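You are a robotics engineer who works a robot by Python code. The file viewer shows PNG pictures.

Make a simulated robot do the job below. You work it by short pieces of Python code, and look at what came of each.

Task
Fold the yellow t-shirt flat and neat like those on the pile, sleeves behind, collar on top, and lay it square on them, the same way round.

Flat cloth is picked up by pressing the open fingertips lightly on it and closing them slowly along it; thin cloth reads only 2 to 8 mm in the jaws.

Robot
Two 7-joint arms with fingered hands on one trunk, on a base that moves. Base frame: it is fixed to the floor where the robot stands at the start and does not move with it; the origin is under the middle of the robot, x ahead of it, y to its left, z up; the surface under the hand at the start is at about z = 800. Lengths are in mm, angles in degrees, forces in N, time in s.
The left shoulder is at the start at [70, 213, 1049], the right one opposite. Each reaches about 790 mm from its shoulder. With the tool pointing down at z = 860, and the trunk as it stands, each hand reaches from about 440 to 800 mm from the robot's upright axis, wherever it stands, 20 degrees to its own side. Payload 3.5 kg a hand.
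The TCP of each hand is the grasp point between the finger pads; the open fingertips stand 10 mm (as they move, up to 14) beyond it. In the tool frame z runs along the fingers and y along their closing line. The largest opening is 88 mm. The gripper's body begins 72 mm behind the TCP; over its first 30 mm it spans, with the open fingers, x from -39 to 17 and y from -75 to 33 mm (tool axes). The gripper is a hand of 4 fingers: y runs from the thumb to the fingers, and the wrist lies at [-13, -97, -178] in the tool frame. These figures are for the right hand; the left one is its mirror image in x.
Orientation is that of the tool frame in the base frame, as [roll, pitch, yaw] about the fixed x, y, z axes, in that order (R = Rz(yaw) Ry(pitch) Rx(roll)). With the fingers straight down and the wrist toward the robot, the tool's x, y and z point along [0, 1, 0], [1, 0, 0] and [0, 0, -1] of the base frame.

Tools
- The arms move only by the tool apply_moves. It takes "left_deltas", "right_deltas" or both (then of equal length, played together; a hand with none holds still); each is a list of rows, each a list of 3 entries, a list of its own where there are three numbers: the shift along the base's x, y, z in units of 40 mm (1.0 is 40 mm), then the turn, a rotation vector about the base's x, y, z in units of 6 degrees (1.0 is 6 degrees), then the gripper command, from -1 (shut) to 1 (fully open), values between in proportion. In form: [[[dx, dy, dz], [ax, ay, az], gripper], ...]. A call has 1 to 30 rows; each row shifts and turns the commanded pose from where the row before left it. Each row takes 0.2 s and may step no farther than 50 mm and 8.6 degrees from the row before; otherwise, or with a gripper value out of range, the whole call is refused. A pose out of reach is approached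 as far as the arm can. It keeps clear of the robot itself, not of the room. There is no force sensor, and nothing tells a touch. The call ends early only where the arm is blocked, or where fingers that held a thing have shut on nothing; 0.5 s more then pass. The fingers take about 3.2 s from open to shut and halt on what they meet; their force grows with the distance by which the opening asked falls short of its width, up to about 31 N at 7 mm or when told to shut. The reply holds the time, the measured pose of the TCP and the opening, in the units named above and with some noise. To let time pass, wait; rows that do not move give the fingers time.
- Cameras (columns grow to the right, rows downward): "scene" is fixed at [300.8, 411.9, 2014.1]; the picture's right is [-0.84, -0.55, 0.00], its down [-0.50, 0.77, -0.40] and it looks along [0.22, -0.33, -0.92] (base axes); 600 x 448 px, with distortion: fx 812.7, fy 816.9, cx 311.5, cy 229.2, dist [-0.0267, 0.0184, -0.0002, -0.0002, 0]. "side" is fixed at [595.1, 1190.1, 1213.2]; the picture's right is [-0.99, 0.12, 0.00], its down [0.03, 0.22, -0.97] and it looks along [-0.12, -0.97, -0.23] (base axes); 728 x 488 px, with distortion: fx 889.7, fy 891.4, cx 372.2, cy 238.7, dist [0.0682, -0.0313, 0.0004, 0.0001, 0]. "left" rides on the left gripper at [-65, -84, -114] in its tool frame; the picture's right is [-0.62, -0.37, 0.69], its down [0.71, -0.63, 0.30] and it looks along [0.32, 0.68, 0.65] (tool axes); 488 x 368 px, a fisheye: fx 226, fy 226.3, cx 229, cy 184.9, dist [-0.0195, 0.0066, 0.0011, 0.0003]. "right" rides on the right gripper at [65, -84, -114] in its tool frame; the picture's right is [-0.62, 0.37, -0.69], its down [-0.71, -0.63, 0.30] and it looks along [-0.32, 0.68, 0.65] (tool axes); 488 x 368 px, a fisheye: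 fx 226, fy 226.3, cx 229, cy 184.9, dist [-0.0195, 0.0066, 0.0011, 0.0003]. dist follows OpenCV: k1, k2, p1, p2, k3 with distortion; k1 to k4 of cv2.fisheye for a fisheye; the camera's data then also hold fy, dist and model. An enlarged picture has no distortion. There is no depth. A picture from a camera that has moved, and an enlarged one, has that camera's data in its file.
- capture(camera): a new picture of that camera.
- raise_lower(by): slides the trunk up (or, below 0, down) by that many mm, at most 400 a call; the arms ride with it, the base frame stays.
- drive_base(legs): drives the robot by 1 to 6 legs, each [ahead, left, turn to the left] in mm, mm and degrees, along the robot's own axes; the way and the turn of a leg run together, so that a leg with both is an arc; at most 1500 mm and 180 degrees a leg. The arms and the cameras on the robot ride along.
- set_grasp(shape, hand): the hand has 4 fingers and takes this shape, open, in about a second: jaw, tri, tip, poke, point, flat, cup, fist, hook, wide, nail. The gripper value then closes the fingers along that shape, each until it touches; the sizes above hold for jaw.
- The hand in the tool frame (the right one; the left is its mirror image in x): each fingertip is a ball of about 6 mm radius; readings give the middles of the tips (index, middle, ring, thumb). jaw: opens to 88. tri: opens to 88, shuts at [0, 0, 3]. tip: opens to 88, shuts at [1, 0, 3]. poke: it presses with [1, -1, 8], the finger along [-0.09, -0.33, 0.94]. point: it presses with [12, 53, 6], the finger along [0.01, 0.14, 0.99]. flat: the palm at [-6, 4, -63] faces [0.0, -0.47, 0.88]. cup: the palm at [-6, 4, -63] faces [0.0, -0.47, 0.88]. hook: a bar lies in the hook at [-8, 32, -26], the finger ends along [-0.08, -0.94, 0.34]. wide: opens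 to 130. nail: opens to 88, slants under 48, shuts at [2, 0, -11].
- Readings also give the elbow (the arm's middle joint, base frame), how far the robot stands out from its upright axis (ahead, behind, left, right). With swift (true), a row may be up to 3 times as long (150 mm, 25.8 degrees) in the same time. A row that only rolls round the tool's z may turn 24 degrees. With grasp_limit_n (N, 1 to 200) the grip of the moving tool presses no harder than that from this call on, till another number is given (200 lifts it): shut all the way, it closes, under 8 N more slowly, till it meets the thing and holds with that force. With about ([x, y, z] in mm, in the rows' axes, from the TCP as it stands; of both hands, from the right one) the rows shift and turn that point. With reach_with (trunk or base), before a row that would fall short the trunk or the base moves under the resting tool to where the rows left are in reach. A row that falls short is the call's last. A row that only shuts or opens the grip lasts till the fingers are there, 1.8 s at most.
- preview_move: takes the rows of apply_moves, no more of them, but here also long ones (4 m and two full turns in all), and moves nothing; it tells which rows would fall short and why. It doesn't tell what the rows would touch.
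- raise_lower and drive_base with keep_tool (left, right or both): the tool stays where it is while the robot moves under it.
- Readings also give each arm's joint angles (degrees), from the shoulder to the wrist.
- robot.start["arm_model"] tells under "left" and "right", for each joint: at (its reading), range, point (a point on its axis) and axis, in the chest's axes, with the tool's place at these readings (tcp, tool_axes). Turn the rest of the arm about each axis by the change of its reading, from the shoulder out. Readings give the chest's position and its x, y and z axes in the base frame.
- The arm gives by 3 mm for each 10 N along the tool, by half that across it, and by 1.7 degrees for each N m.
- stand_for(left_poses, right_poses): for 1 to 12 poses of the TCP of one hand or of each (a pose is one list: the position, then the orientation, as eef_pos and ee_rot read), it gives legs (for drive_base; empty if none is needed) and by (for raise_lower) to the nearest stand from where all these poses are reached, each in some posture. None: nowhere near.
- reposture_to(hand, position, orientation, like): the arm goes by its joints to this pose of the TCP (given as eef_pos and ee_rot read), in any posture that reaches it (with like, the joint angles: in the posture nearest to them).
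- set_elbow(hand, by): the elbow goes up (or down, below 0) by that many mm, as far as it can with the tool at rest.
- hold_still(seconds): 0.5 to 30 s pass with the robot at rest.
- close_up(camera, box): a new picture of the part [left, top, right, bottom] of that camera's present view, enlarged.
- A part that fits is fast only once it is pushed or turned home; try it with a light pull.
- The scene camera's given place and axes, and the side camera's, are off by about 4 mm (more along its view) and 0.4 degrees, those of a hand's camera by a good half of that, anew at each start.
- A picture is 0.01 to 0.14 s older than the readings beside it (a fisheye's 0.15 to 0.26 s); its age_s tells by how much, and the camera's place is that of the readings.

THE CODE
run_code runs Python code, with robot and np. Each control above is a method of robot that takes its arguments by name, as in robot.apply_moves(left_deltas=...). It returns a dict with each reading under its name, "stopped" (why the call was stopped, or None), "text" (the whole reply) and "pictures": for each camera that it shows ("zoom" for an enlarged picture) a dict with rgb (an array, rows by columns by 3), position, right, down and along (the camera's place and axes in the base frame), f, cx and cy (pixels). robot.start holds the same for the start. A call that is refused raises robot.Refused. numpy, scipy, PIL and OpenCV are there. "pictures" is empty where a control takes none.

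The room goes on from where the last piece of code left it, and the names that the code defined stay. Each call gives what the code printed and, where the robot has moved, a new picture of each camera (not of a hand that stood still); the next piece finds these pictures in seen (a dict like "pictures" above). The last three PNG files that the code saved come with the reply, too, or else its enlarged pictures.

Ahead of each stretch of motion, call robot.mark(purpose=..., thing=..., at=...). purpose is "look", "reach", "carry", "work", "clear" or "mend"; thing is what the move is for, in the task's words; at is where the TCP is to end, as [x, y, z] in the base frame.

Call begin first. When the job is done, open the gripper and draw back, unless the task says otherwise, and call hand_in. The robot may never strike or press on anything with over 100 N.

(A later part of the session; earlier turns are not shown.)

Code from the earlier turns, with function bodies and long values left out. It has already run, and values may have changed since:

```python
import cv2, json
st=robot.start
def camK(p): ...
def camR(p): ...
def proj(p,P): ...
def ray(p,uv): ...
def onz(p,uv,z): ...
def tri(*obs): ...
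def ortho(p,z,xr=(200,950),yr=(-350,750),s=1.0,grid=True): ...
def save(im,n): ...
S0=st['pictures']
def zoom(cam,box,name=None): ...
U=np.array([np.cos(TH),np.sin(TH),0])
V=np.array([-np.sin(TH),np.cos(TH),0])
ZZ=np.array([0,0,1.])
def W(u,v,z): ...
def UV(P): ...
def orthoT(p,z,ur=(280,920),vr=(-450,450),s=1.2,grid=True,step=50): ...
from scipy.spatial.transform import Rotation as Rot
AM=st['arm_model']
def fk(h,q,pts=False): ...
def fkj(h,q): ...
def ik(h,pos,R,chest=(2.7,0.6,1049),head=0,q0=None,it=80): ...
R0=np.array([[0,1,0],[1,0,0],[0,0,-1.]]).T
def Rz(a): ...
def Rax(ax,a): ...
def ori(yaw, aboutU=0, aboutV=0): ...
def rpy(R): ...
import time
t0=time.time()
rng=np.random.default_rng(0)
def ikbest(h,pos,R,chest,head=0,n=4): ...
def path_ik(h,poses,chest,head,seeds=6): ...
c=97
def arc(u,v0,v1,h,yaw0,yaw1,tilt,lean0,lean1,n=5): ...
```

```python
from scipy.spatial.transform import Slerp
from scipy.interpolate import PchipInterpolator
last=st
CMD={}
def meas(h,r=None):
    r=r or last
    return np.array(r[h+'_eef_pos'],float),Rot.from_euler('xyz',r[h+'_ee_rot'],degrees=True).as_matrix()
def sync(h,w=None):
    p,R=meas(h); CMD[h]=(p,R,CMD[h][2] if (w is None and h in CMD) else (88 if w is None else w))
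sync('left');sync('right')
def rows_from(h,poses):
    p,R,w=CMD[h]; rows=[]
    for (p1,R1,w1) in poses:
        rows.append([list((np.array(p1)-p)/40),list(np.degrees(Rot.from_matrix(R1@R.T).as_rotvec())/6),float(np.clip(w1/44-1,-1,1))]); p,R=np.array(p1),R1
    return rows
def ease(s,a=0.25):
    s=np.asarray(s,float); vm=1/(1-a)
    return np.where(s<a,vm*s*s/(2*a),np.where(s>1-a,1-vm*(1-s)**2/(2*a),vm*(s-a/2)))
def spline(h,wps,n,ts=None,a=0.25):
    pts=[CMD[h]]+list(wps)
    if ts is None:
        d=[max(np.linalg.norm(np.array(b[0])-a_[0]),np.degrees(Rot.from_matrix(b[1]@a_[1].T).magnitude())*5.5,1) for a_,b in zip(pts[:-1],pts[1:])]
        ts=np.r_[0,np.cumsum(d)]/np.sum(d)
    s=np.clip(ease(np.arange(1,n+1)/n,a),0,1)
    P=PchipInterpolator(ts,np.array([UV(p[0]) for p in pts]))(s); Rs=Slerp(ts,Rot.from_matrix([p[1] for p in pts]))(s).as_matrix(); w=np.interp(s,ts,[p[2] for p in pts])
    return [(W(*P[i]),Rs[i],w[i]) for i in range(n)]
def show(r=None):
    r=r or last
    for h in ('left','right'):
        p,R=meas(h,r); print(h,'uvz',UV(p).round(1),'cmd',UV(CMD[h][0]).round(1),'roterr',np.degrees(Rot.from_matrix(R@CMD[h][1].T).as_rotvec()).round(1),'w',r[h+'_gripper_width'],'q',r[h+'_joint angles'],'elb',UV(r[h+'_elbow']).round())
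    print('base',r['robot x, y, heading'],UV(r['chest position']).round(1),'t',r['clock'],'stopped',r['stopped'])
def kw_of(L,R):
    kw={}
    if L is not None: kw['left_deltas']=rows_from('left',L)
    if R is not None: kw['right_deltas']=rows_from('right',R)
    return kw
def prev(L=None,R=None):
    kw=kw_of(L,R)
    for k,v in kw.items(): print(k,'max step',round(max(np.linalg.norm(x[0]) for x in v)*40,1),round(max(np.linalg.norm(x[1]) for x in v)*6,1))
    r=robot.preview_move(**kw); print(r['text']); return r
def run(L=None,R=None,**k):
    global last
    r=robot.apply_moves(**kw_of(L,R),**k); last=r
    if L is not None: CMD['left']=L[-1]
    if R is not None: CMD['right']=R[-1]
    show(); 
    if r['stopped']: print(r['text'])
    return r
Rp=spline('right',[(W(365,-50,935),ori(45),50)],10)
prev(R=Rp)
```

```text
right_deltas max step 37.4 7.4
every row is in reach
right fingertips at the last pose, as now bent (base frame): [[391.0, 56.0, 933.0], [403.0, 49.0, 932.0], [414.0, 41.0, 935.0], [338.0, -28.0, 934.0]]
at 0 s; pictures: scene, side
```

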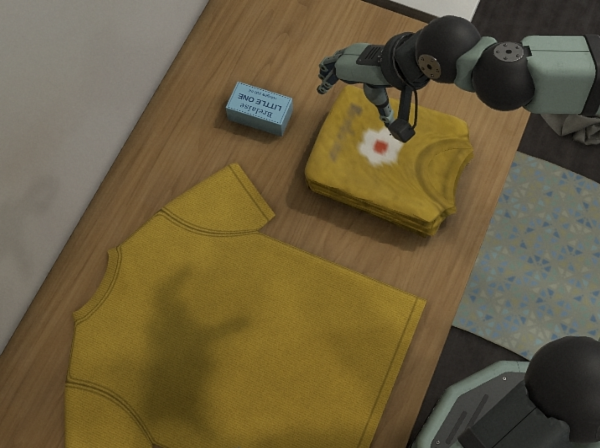

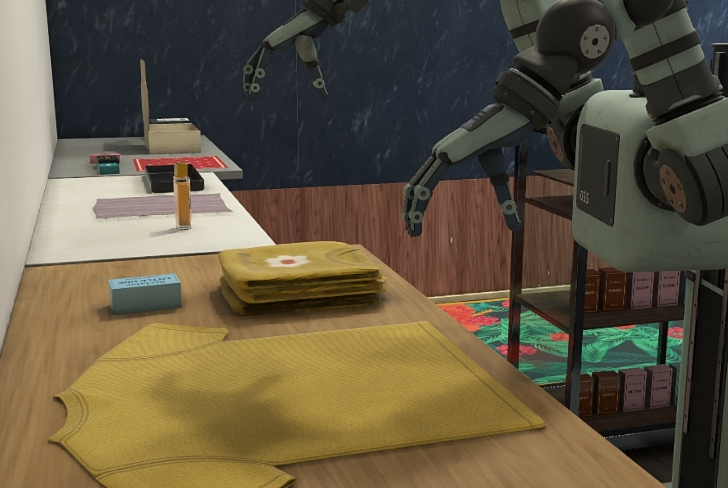

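```python
robot.mark(purpose='reach',thing='yellow t-shirt, left hem corner',at=list(W(365,-40,900)))
Rp=spline('right',[(W(365,-40,900),ori(45),50)],11)
r=run(R=Rp)
```

```text
left uvz [ 458.1  283.  1029.7] cmd [ 457.8  283.  1029.4] roterr [0.  0.1 0. ] w 87.6 q [159.0, -15.4, -67.1, 122.8, -62.3, -18.6, -16.1] elb [ 210.  125. 1318.]
right uvz [363.7 -40.5 900.4] cmd [365. -40. 900.] roterr [-0.1  0.2  0.1] w 50.4 q [146.5, 13.7, 48.7, 132.1, 17.9, 4.3, -30.3] elb [ 198. -301. 1283.]
base [1.4, -1.6, 0.2] [2.5000e+00 1.0000e-01 1.0495e+03] t 3.3 stopped None
at 3 s; pictures: scene, right, side
```

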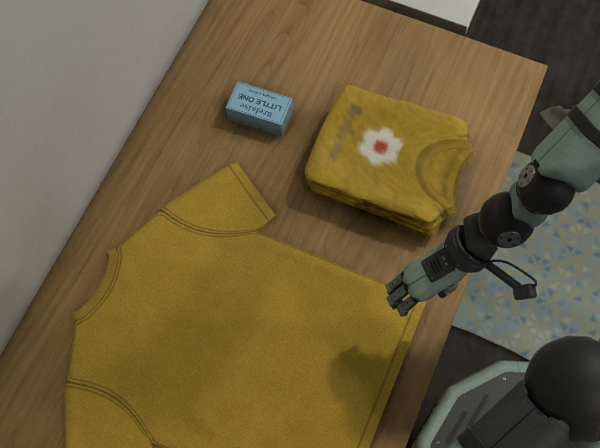

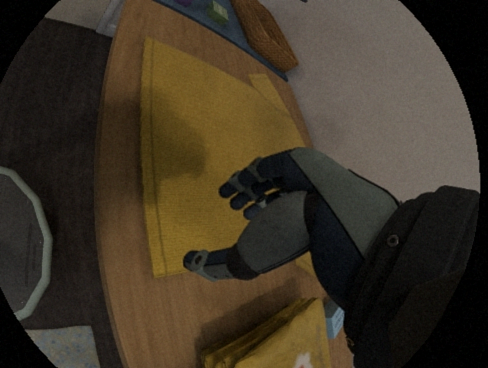

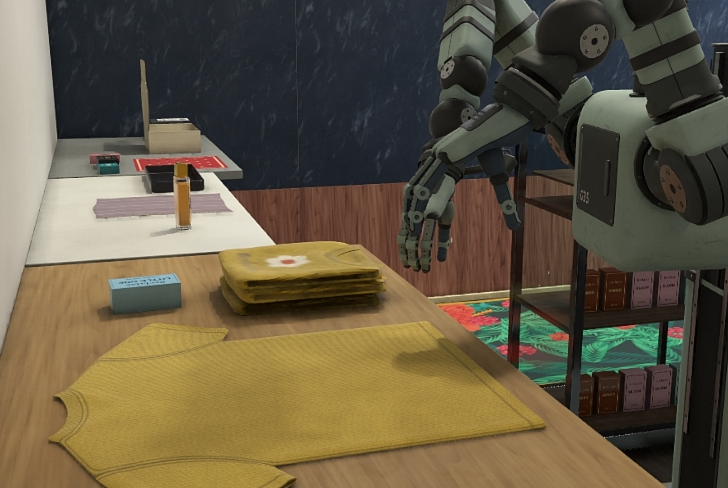

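```python
S1=dict(seen)
p=S1['right']; print(UV(p['position']))
im=orthoT(p,0,(0,700),(-700,900),0.6,step=100); im=np.clip(im.astype(float)*1.8,0,255).astype(np.uint8); save(im,'a.png')
z=zoom('right',[0,0,200,200]); save(np.clip(z['rgb'].astype(float)*1.8,0,255).astype(np.uint8),'b.png')
ZP=zoom('scene',[290,75,490,245],'c.png')
```

```text
[ 258.25252459  -53.9649288  1014.7       ]
at 3 s; pictures: a.png, b.png, c.png
```

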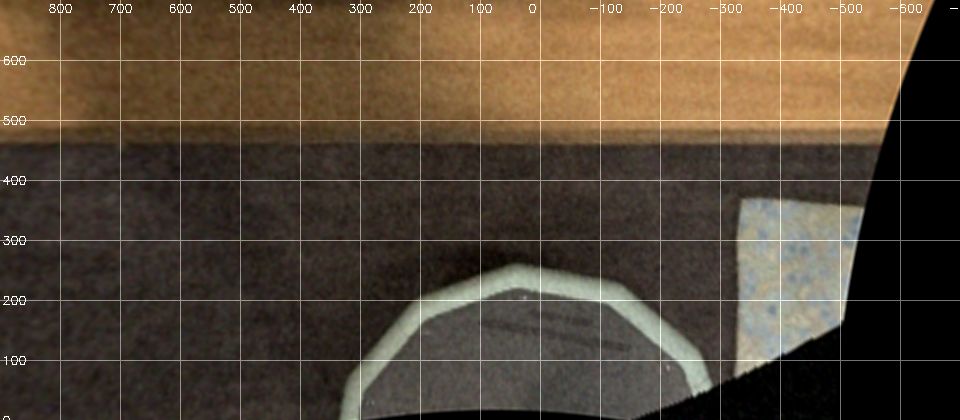

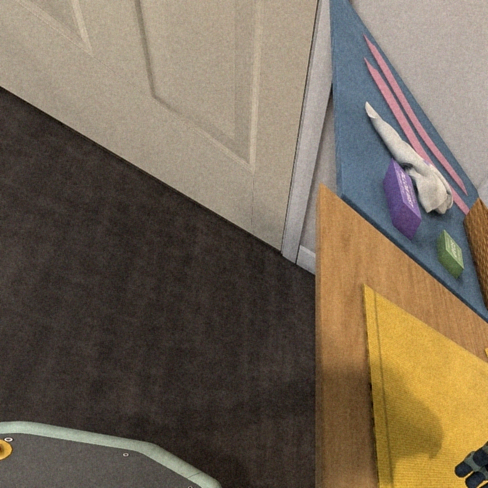

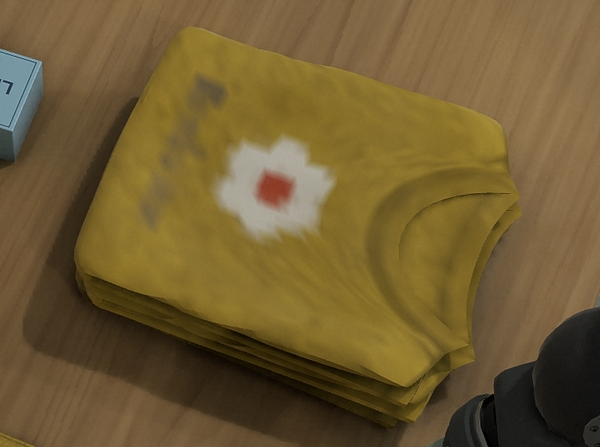

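```python
def ony(p,uv,y):
    d=ray(p,uv)[0]; t=(y-p['position'][1])/d[1]; return (p['position']+d*t).round()
print(ony(S0['side'],(597,175),0),ony(S0['side'],(640,268),120),ony(S0['side'],(600,255),60),ony(S0['side'],(678,400),0))
for u0,v0,hd,cz in [(80,97,10,1049),(100,97,10,1049),(100,97,10,1100),(120,97,10,1100),(120,97,10,1150)]:
    ch=W(u0,v0,cz); print('stand',u0,v0,hd,cz)
    for yaw0,yaw1,l0,l1,tl in [(90,90,0,15,25),(75,85,0,20,25),(60,80,0,20,25),(60,90,0,25,30)]:
        b=path_ik('right',arc(728,c-255,c+55,110,yaw0,yaw1,tl,l0,l1),ch,hd); print('  R sleeve',yaw0,yaw1,l0,l1,tl,np.round(b[1]))
    for yaw,tl in [(-90,35),(-75,35)]:
        b=path_ik('left',arc(385,c-160,c-50,45,yaw,yaw,tl,0,0),ch,hd); print('  L hem',yaw,tl,np.round(b[1]),np.round(b[2][0]),np.round(b[2][-1]))
```

```text
[ 130.    0. 1016.] [112. 120. 913.] [143.  60. 917.] [-14.   0. 673.]
stand 80 97 10 1049
  R sleeve 90 90 0 15 25 [23.  0.  0.  0. 27.]
  R sleeve 75 85 0 20 25 [0. 0. 0. 0. 4.]
  R sleeve 60 80 0 20 25 [0. 0. 0. 0. 0.]
  R sleeve 60 90 0 25 30 [ 0.  0.  0.  0. 32.]
  L hem -90 35 [0. 0. 0. 0. 0.] [137. -21.  40. 112. -14.   2. -48.] [ 114.   17.   17.  130.  -49.    2. -104.]
  L hem -75 35 [0. 0. 0. 0. 0.] [139. -21.  46. 116.  -2.  11. -32.] [110.  23.  22. 135. -44.  14. -99.]
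stand 100 97 10 1049
  R sleeve 90 90 0 15 25 [1. 0. 0. 0. 8.]
  R sleeve 75 85 0 20 25 [0. 0. 0. 0. 0.]
  R sleeve 60 80 0 20 25 [0. 0. 0. 0. 0.]
  R sleeve 60 90 0 25 30 [0. 0. 0. 0. 4.]
  L hem -90 35 [0. 0. 0. 0. 0.] [138. -21.  43. 115. -12.   5. -47.] [ 112.   19.   19.  134.  -47.    5. -108.]
  L hem -75 35 [0. 0. 0. 0. 0.] [139. -21.  49. 119.   1.  14. -31.] [ 107.   25.   25.  139.  -42.   16. -104.]
stand 100 97 10 1100
  R sleeve 90 90 0 15 25 [ 9.  0.  0.  0. 18.]
  R sleeve 75 85 0 20 25 [0. 0. 0. 0. 0.]
  R sleeve 60 80 0 20 25 [0. 0. 0. 0. 0.]
  R sleeve 60 90 0 25 30 [0. 0. 0. 0. 5.]
  L hem -90 35 [0. 0. 0. 0. 0.] [125. -21.  42. 112.  -6.   9. -54.] [ 101.   18.   19.  127.  -47.    4. -114.]
  L hem -75 35 [0. 0. 0. 0. 0.] [125. -21.  48. 116.   6.  20. -38.] [  96.   24.   24.  132.  -45.   14. -110.]
stand 120 97 10 1100
  R sleeve 90 90 0 15 25 [0. 0. 0. 0. 2.]
  R sleeve 75 85 0 20 25 [0. 0. 0. 0. 0.]
  R sleeve 60 80 0 20 25 [0. 0. 0. 0. 0.]
  R sleeve 60 90 0 25 30 [0. 0. 0. 0. 0.]
  L hem -90 35 [0. 0. 0. 0. 0.] [125. -21.  45. 115.  -3.  13. -53.] [  99.   21.   21.  131.  -45.    6. -118.]
  L hem -75 35 [0. 0. 0. 0. 0.] [124. -21.  51. 118.  11.  23. -36.] [  92.   28.   27.  135.  -42.   16. -115.]
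stand 120 97 10 1150
  R sleeve 90 90 0 15 25 [1. 0. 0. 0. 6.]
  R sleeve 75 85 0 20 25 [0. 0. 0. 0. 0.]
  R sleeve 60 80 0 20 25 [0. 0. 0. 0. 0.]
  R sleeve 60 90 0 25 30 [0. 0. 0. 0. 0.]
  L hem -90 35 [0. 0. 0. 0. 0.] [113. -21.  42. 110.  -1.  16. -60.] [  90.   18.   20.  123.  -48.    4. -121.]
  L hem -75 35 [0. 0. 0. 0. 0.] [111. -21.  47. 114.  12.  28. -44.] [  85.   22.   23.  126.  -50.   14. -117.]
at 3 s; pictures: none, as the robot has not moved
```

```python
robot.mark(purpose='reach',thing='yellow t-shirt, left side',at=list(W(385,255,830)))
r=robot.drive_base(legs=[[100,108,9.8]]); last=r; sync('left'); sync('right'); show(); print(r['text'])
```

```text
left uvz [ 514.7  456.  1028.5] cmd [ 514.7  456.  1028.5] roterr [0. 0. 0.] w 87.6 q [158.9, -15.3, -67.1, 122.7, -62.3, -18.6, -16.0] elb [ 296.  257. 1318.]
right uvz [477.7 121.2 899.9] cmd [477.7 121.2 899.9] roterr [0. 0. 0.] w 50.4 q [146.4, 13.8, 48.7, 132.2, 17.8, 4.7, -30.5] elb [ 358. -165. 1282.]
base [93.9, 115.7, 9.8] [ 114.3   99.5 1049.4] t 5.1 stopped None
clock: 5.1
left_eef_pos: [427.7, 538.4, 1028.5]
left_ee_rot: [-180.0, 0.1, 99.4]
left_gripper_width: 87.6
left_shape: jaw
left_fingertips: [[-4.0, 49.1, 2.0], [9.0, 50.3, 3.1], [22.9, 49.9, -0.2], [-0.5, -50.3, 0.7]]
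left_joint angles: [158.9, -15.3, -67.1, 122.7, -62.3, -18.6, -16.0]
left_elbow: [247.0, 304.8, 1318.0]
right_eef_pos: [449.4, 202.3, 899.9]
right_ee_rot: [180.0, -0.1, 155.0]
right_gripper_width: 50.4
right_shape: jaw
right_fingertips: [[5.6, 30.9, 3.2], [-8.8, 31.2, 2.3], [-23.1, 32.0, 0.4], [0.4, -30.4, 2.8]]
right_joint angles: [146.4, 13.8, 48.7, 132.2, 17.8, 4.7, -30.5]
right_elbow: [381.1, -100.0, 1282.0]
trunk travel left (down, up): [-613.0, 227.0]
robot x, y, heading: [93.9, 115.7, 9.8]
stands out: [470.0, 260.0, 420.0, 340.0]
chest position: [95.3, 117.8, 1049.4]
chest axes: [[0.9852, 0.1715, -0.0032], [-0.1715, 0.9852, -0.0016], [0.0029, 0.0021, 1.0]]
at 5 s; pictures: scene, right, left, side
```

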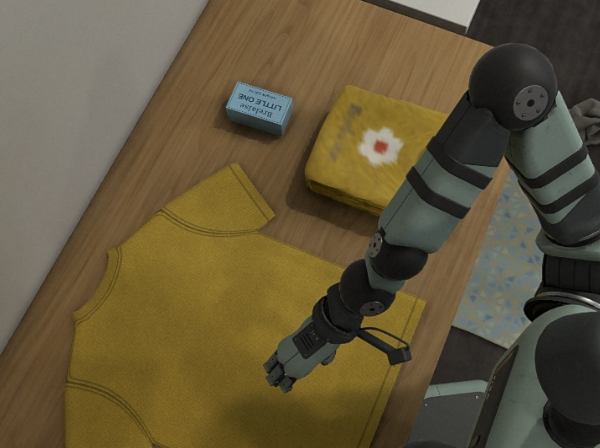

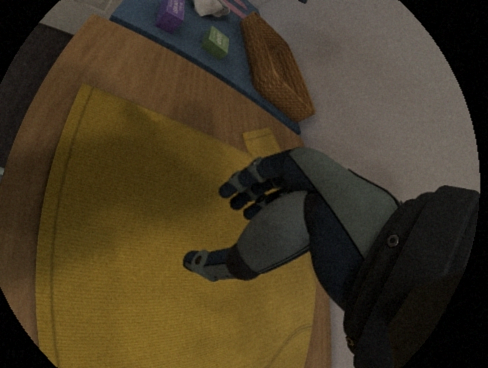

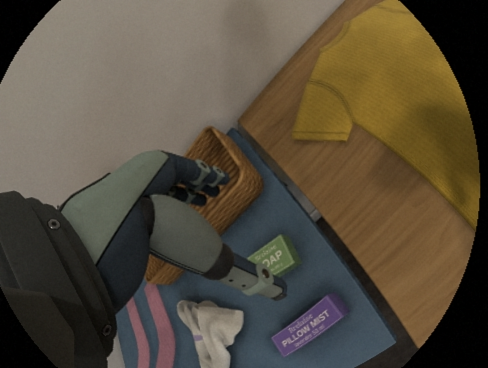

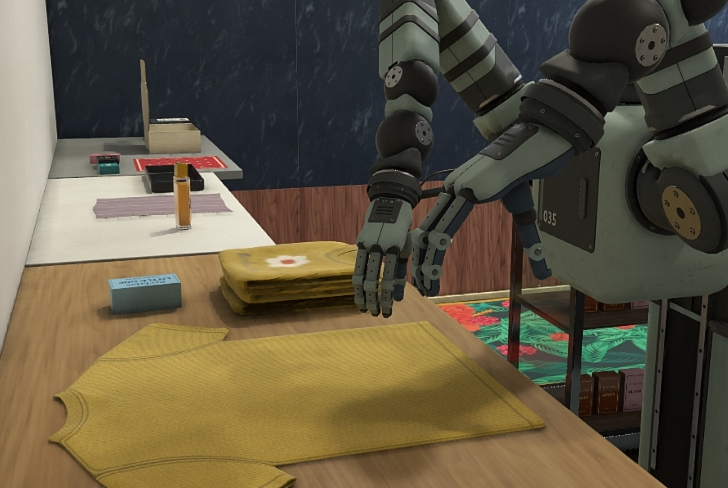

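```python
S2=dict(seen)
a=orthoT(S2['left'],804,(330,900),(150,450),1.5); b=orthoT(S2['right'],804,(330,900),(150,450),1.5); d=orthoT(S1['right'],804,(330,900),(150,450),1.5)
save(np.hstack([a,b,d]),'a.png')
ZL=zoom('left',[280,70,370,160],'b.png'); ZR=zoom('right',[55,60,135,140],'c.png')
```

```text
at 5 s; pictures: a.png, b.png, c.png
```

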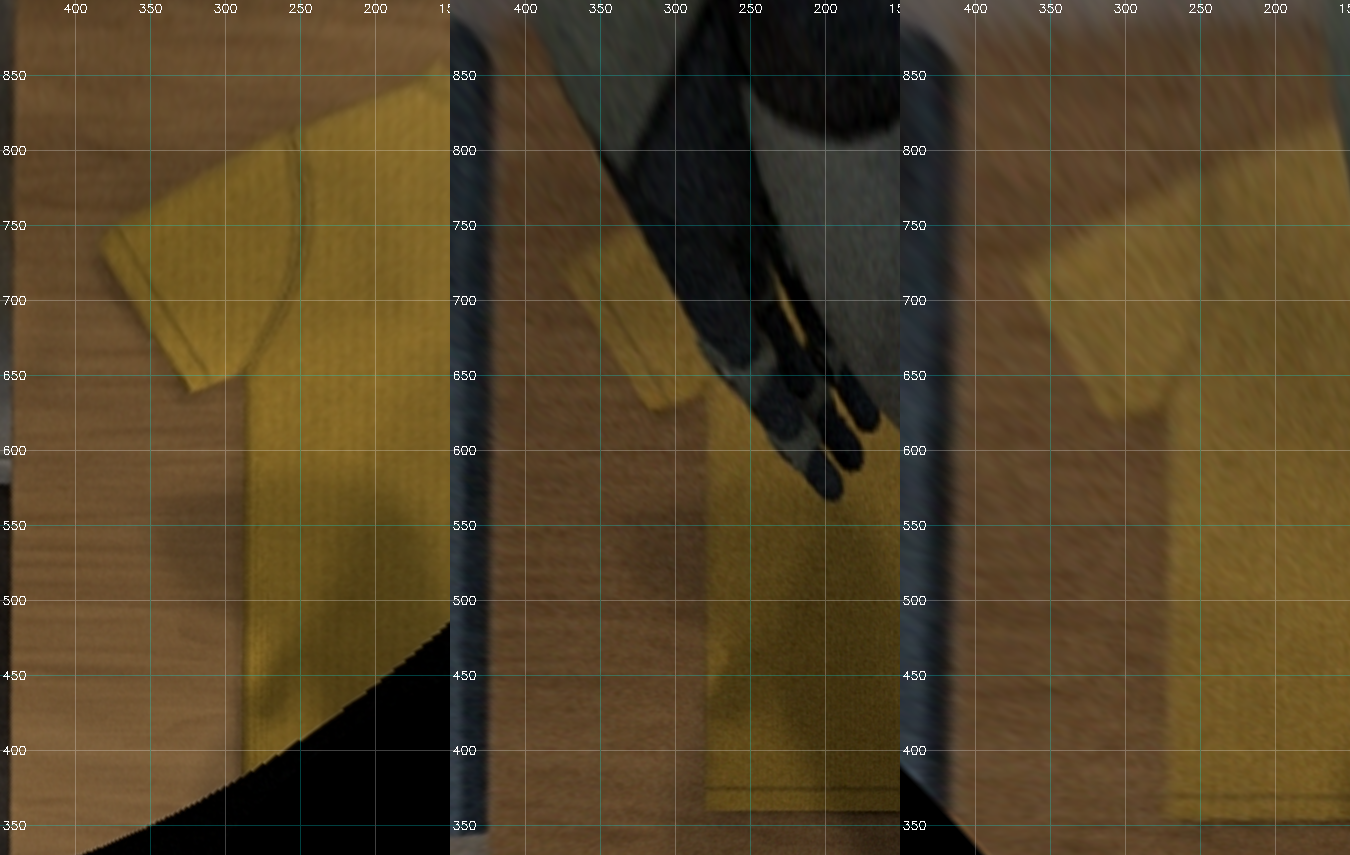

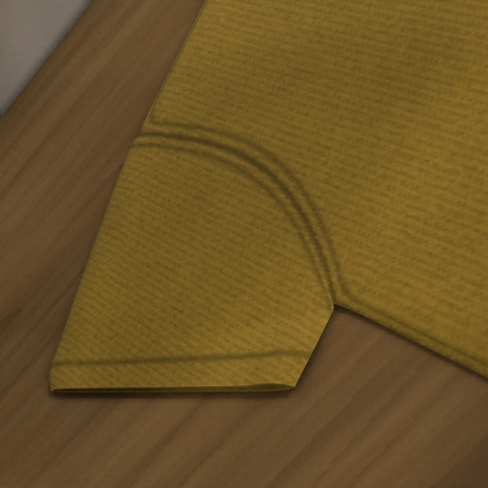

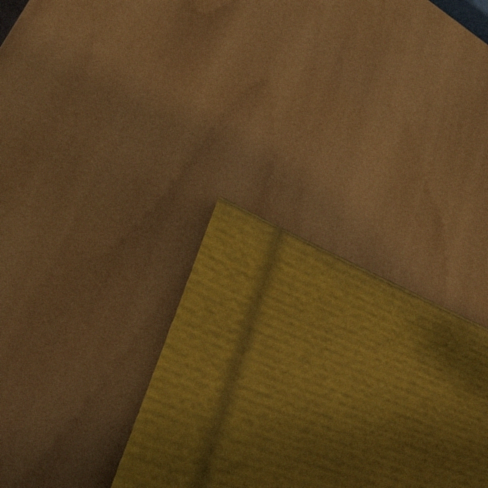

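```python
def O(yaw,tilt=0,lean=0):  # tilt>0: wrist goes toward +v ; lean>0: fingers point toward +u
    return Rax(U,-tilt)@Rax(V,-lean)@Rz(10+yaw)@R0
CMD['left']=(CMD['left'][0],CMD['left'][1],88); CMD['right']=(CMD['right'][0],CMD['right'][1],50)
Lp=spline('left',[(W(690,365,900),O(-62),52),(W(730,345,835),O(-80),44)],16)
Rp=spline('right',[(W(392,240,870),O(83),38),(W(379,256,835),O(90),34)],16)
prev(Lp,Rp)
# whole fold, coarse
L2=Lp[1::2]+[(W(730,345,806),O(-80),44),(W(727,325,806),O(-80),0)]+[(W(727,199+126*np.cos(np.pi*s),808+95*np.sin(np.pi*s)+14*s),O(-80-12*s,-30*s,20*s),0) for s in np.linspace(0.1,1,10)]
R2=Rp[1::2]+[(W(379,256,806),O(90),34),(W(379,240,806),O(90),0)]+[(W(379,195+45*np.cos(np.pi*s),808+40*np.sin(np.pi*s)+14*s),O(90,-35*s),0) for s in np.linspace(0.1,1,10)]
r=prev(L2,R2)
```

```text
left_deltas max step 26.7 6.6
right_deltas max step 18.1 2.9
every row is in reach
left fingertips at the last pose, as now bent (base frame): [[670.0, 417.0, 835.0], [683.0, 421.0, 834.0], [696.0, 426.0, 837.0], [641.0, 512.0, 836.0]]
right fingertips at the last pose, as now bent (base frame): [[317.0, 347.0, 831.0], [331.0, 349.0, 832.0], [345.0, 352.0, 835.0], [333.0, 286.0, 832.0]]
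left_deltas max step 52.6 13.2
right_deltas max step 35.1 5.9
every row is in reach
left fingertips at the last pose, as now bent (base frame): [[703.0, 156.0, 796.0], [717.0, 155.0, 798.0], [729.0, 153.0, 805.0], [696.0, 240.0, 848.0]]
right fingertips at the last pose, as now bent (base frame): [[336.0, 239.0, 837.0], [350.0, 241.0, 837.0], [364.0, 242.0, 840.0], [350.0, 189.0, 802.0]]
at 5 s; pictures: scene, side
```

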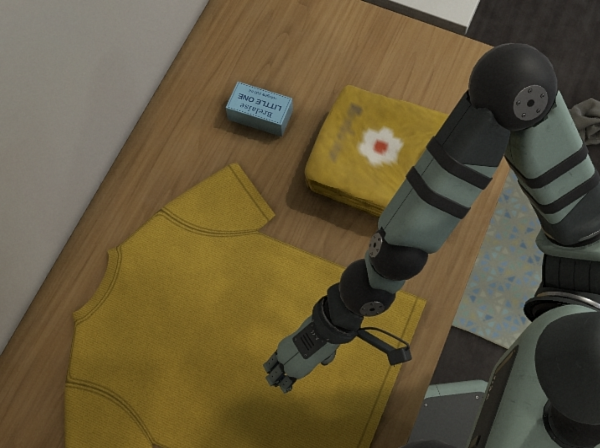

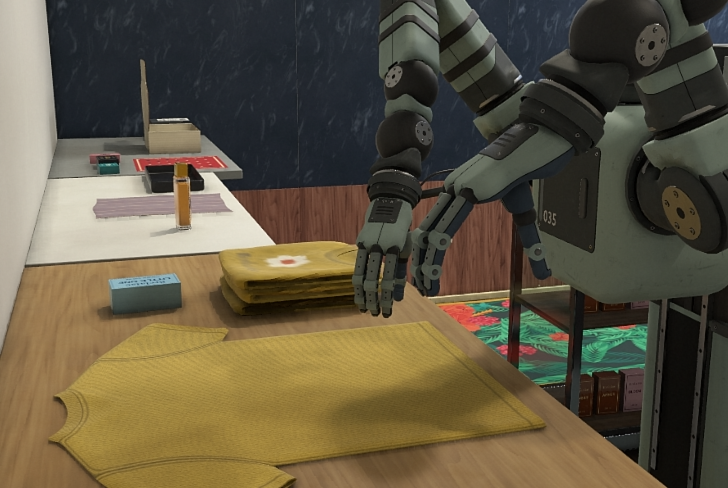

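```python
robot.mark(purpose='reach',thing='yellow t-shirt, left sleeve and hem corner',at=list(W(730,345,807)))
Lp=spline('left',[(W(690,365,900),O(-62),52),(W(730,345,828),O(-80),44)],16)
Rp=spline('right',[(W(392,240,866),O(83),38),(W(379,256,828),O(90),34)],16)
r=run(Lp,Rp); print(r['left_fingertips'],r['right_fingertips'])
```

```text
left uvz [728.9 343.6 830.1] cmd [730. 345. 828.] roterr [-0.   0.1  0.1] w 44.0 q [97.3, 23.1, 13.0, 27.6, -57.9, -65.6, -46.0] elb [ 457.  419. 1056.]
right uvz [378.4 255.6 828.2] cmd [379. 256. 828.] roterr [-0.   0.1 -0.2] w 35.4 q [132.3, -11.0, 56.8, 119.9, 6.6, 5.4, -49.3] elb [ 402.  -35. 1230.]
base [93.9, 115.8, 9.8] [ 114.7   99.5 1049.1] t 9.5 stopped None
[[-5.8, 28.1, 4.0], [9.2, 27.1, 2.8], [22.9, 28.3, -0.6], [-0.7, -28.3, 3.1]] [[4.8, 22.9, 2.8], [-8.5, 23.0, 3.0], [-22.8, 24.0, -0.1], [-0.3, -24.2, 2.4]]
at 9 s; pictures: scene, right, left, side
```

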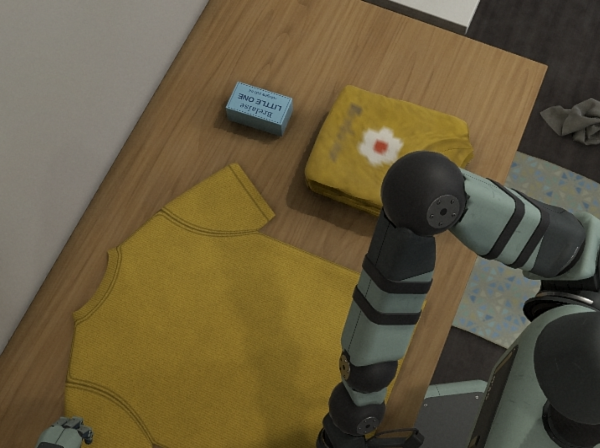

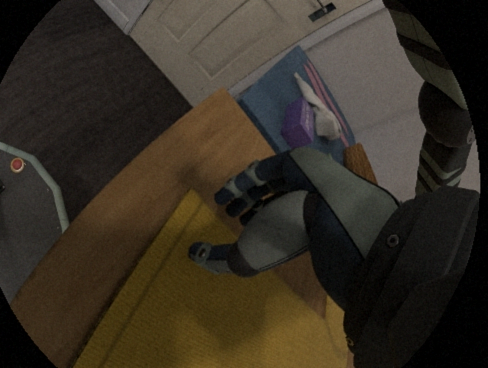

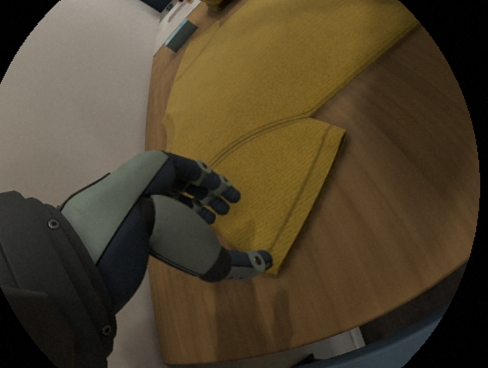

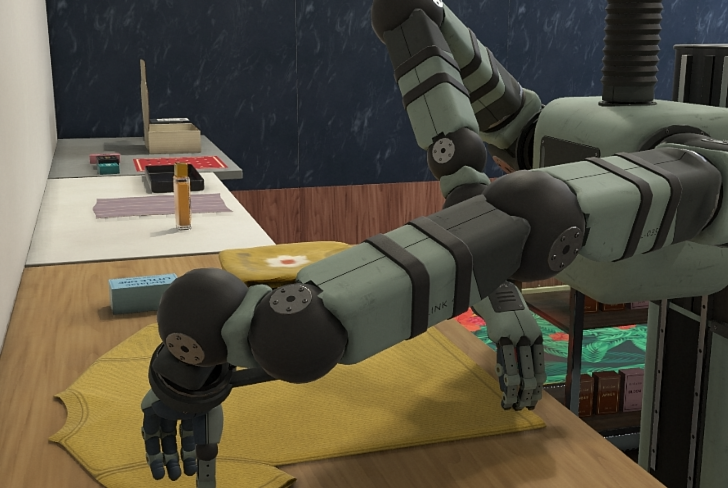

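```python
S3=dict(seen); r3=last
def tips(h,r=None):
    r=r or last; p,R=meas(h,r); return p+np.array(r[h+'_fingertips'])@R.T
def overlay(z,pts,col=(255,0,0),rad=None):
    im=z['rgb'].copy() if isinstance(z,dict) else z
    return im
def draw(z,sets):
    im=z['rgb'].copy()
    for pts,col,rad in sets:
        pts=np.asarray(pts,float).reshape(-1,3)
        for P,uv in zip(pts,proj(z,pts)):
            rr=max(2,int(rad*z['f']/np.dot(P-z['position'],z['along']))) if rad else 2
            cv2.circle(im,(int(round(uv[0])),int(round(uv[1]))),rr,col,1,cv2.LINE_AA)
    return im
ZL3=zoom('left',[190,170,310,290]); ZR3=zoom('right',[160,165,270,275]); ZS3=zoom('side',[480,370,580,440])
def dn(P,z=804): P=np.array(P); P[:,2]=z; return P
save(draw(ZL3,[(tips('left'),(255,0,0),6),(dn(tips('left')),(0,255,255),0)]),'a.png')
save(draw(ZR3,[(tips('right'),(255,0,0),6),(dn(tips('right')),(0,255,255),0)]),'b.png')
save(draw(ZS3,[(tips('right'),(255,0,0),6),(dn(tips('right')),(0,255,255),0)]),'c.png')
print(UV(tips('left')).round(1),UV(tips('right')).round(1))
```

```text
[[728.2 315.  826.1]
 [742.8 318.6 827.3]
 [756.5 319.8 830.7]
 [723.3 371.4 827. ]] [[373.7 278.5 825.4]
 [387.  278.5 825.2]
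 [401.3 279.5 828.3]
 [378.6 231.4 825.8]]
at 9 s; pictures: a.png, b.png, c.png
```

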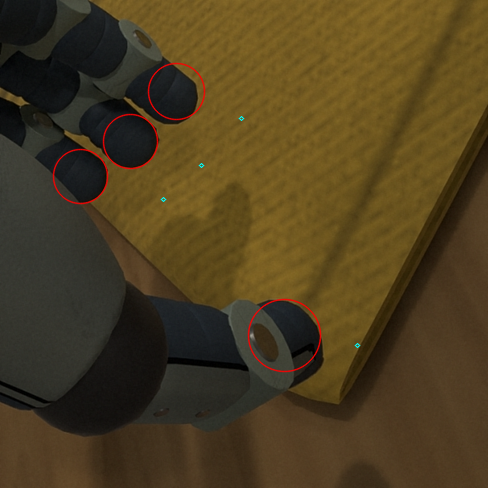

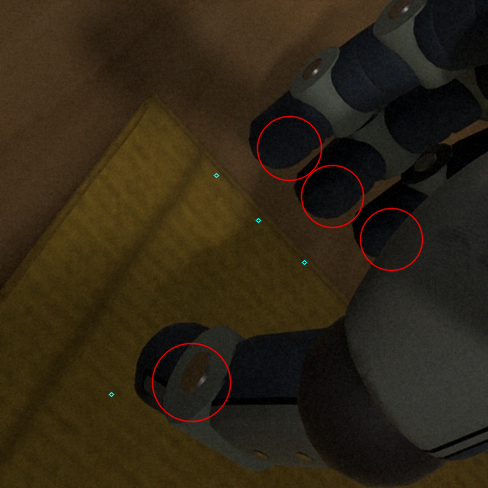

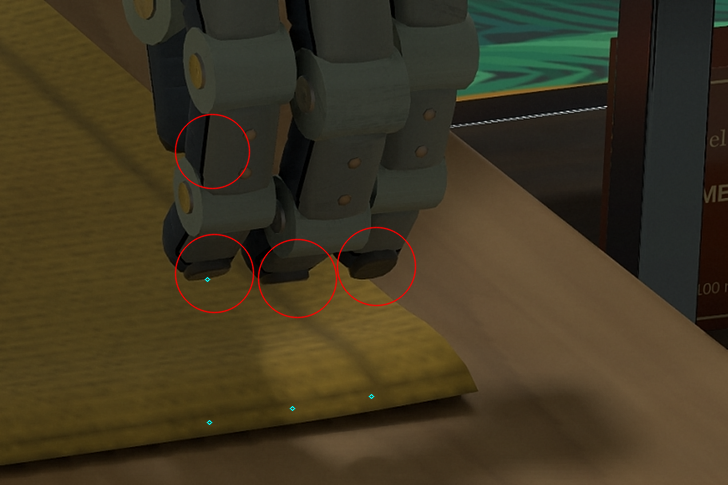

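```python
Lp=spline('left',[(W(735,340,807),O(-80),44)],5,a=0.4)
Rp=spline('right',[(W(379,254,807),O(90),34)],5,a=0.4)
r=run(Lp,Rp); print(r['left_fingertips'],r['right_fingertips'])
ZL4=zoom('left',[190,170,310,290]); ZR4=zoom('right',[160,165,270,275]); ZS4=zoom('side',[480,380,580,450])
save(ZL4['rgb'],'a.png'); save(ZR4['rgb'],'b.png'); save(ZS4['rgb'],'c.png')
```

```text
left uvz [733.5 337.9 810.2] cmd [735. 340. 807.] roterr [-0.1  0.1  0.1] w 44.0 q [93.9, 22.2, 15.9, 25.5, -53.4, -66.1, -50.1] elb [ 459.  414. 1041.]
right uvz [377.8 253.5 808.2] cmd [379. 254. 807.] roterr [-0.  -0.  -0.1] w 35.2 q [129.4, -12.5, 54.5, 119.6, 5.7, 8.2, -51.2] elb [ 410.  -29. 1216.]
base [93.9, 115.8, 9.8] [ 114.5   99.5 1049.2] t 10.9 stopped None
[[-5.8, 28.1, 4.0], [9.2, 27.1, 2.8], [22.9, 28.3, -0.6], [-0.7, -28.3, 3.1]] [[4.8, 22.9, 2.8], [-8.5, 23.0, 3.0], [-22.8, 24.0, -0.1], [-0.3, -24.2, 2.4]]
at 11 s; pictures: scene, right, left, side, a.png, b.png, c.png
```

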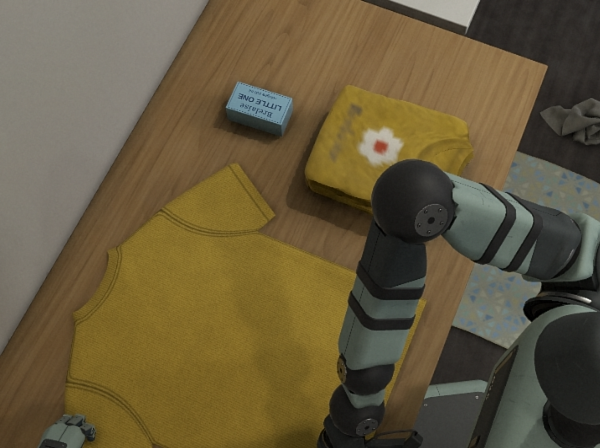

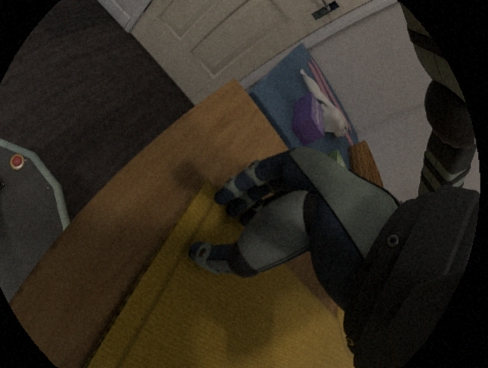

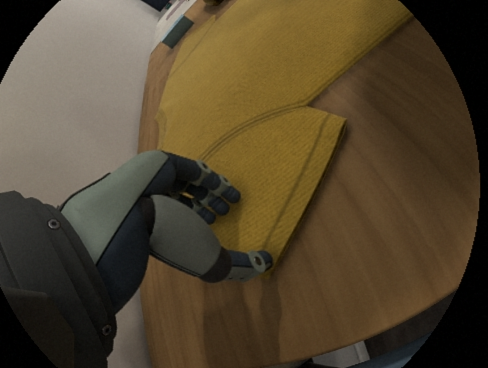

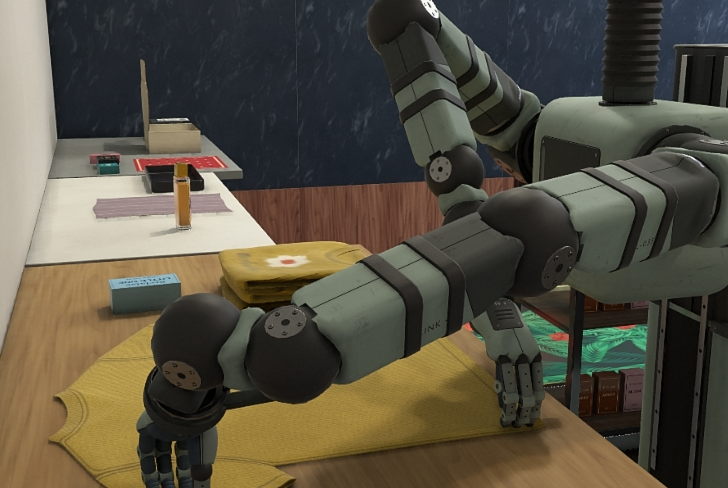

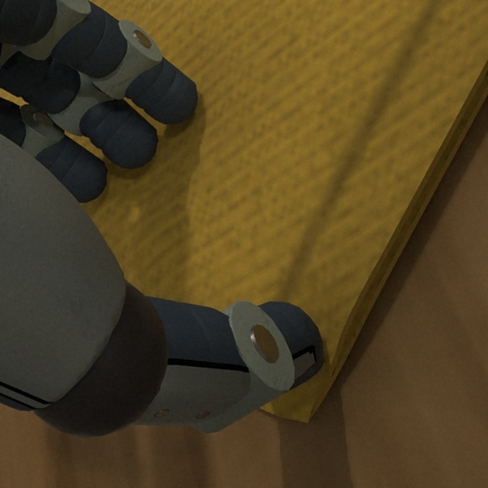

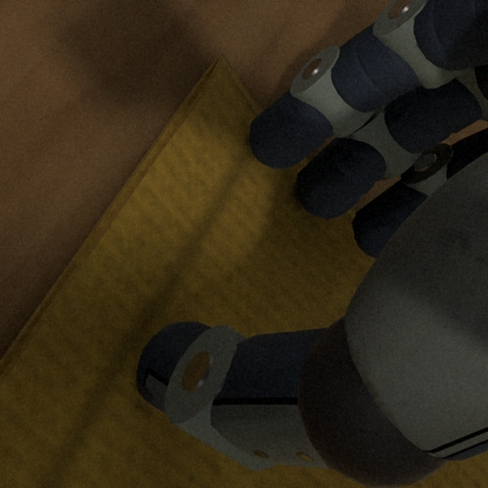

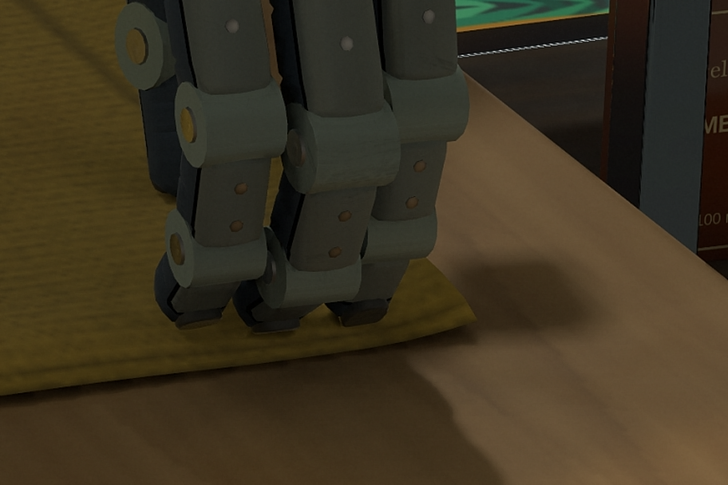

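```python
robot.mark(purpose='work',thing='yellow t-shirt, pinch left side',at=list(W(738,320,806)))
def pinch(h,n,side,dz=-1.5,hold=3,frac=1.0):
    # side=+1: keep the fingers still, -1: keep the thumb still
    p,R,w=CMD[h]; d=R[:,1].copy(); d[2]=0; d/=np.linalg.norm(d); out=[]
    for i in range(1,n+1):
        s=i/n; out.append((p+side*d*frac*(w-4)/2*s+ZZ*dz*min(1,3*s),R,w*(1-s)))
    return out+[out[-1]]*hold
Lp=pinch('left',10,+1); Rp=pinch('right',10,-1)
r=run(Lp,Rp); print(r['left_fingertips'],r['right_fingertips'])
ZL4=zoom('left',[190,170,310,290]); ZR4=zoom('right',[160,165,270,275]); ZS4=zoom('side',[460,370,580,450])
save(ZL4['rgb'],'a.png'); save(ZR4['rgb'],'b.png'); save(ZS4['rgb'],'c.png')
```

```text
left uvz [737.7 318.2 809.5] cmd [738.5 320.3 805.5] roterr [-0.1  0.1  0. ] w 4.4 q [94.1, 20.0, 15.0, 25.7, -53.0, -64.3, -49.0] elb [ 463.  404. 1041.]
right uvz [378.9 239.2 807.7] cmd [379.  239.  805.5] roterr [ 0.2  0.  -0.2] w 5.9 q [129.5, -10.3, 53.1, 122.1, 4.7, 9.2, -52.9] elb [ 412.  -40. 1218.]
base [93.9, 115.8, 9.8] [ 114.2   99.2 1049.2] t 13.8 stopped None
[[-6.5, 9.8, 3.7], [7.7, 6.0, 1.6], [23.1, 3.1, -0.2], [-2.2, -1.4, 0.0]] [[6.7, 12.0, 4.5], [-9.6, 7.0, 2.7], [-22.7, 3.2, 0.9], [3.4, 2.0, -2.5]]
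at 14 s; pictures: scene, right, left, side, a.png, b.png, c.png
```

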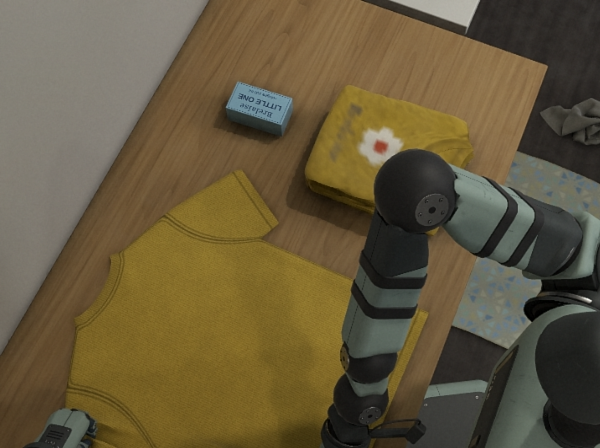

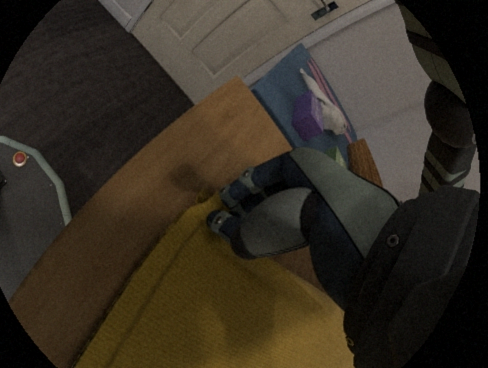

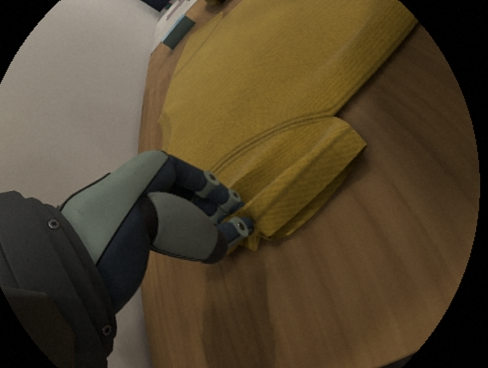

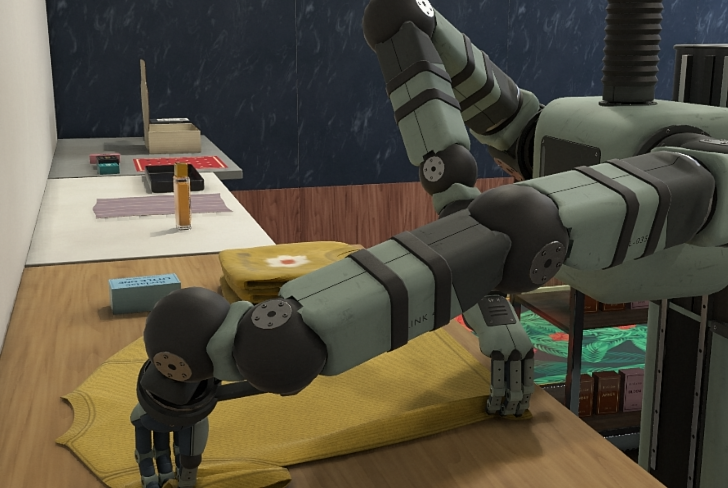

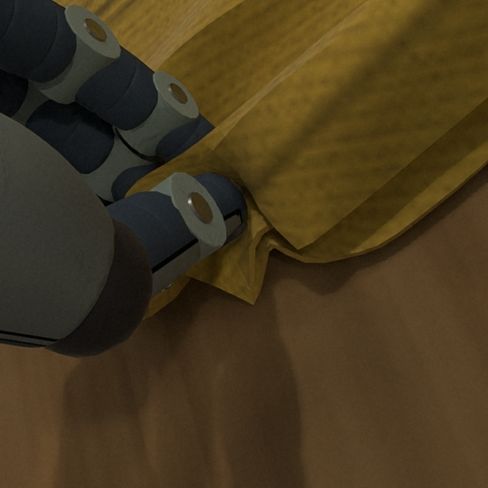

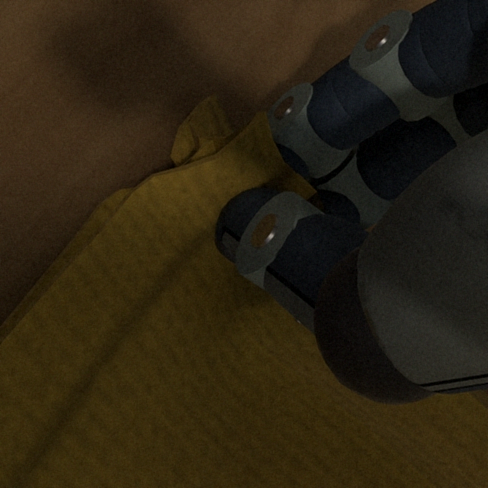

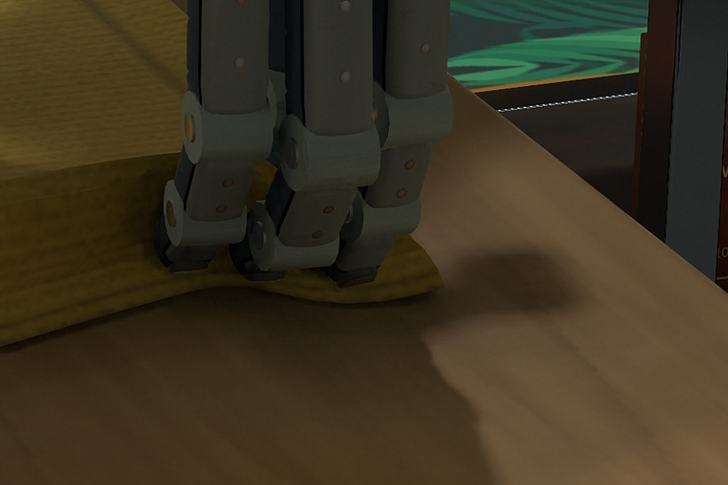

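```python
S4=dict(seen)
a=orthoT(S4['scene'],803,(320,900),(-230,340),1.2); b=orthoT(S0['scene'],803,(320,900),(-230,340),1.2)
save(np.hstack([a,b]),'a.png')
a=orthoT(S4['left'],803,(320,900),(0,420),1.5); b=orthoT(S4['right'],800,(320,900),(0,420),1.5)
save(np.hstack([a,np.clip(b*1.6,0,255).astype(np.uint8)]),'b.png')
```

```text
at 14 s; pictures: a.png, b.png
```

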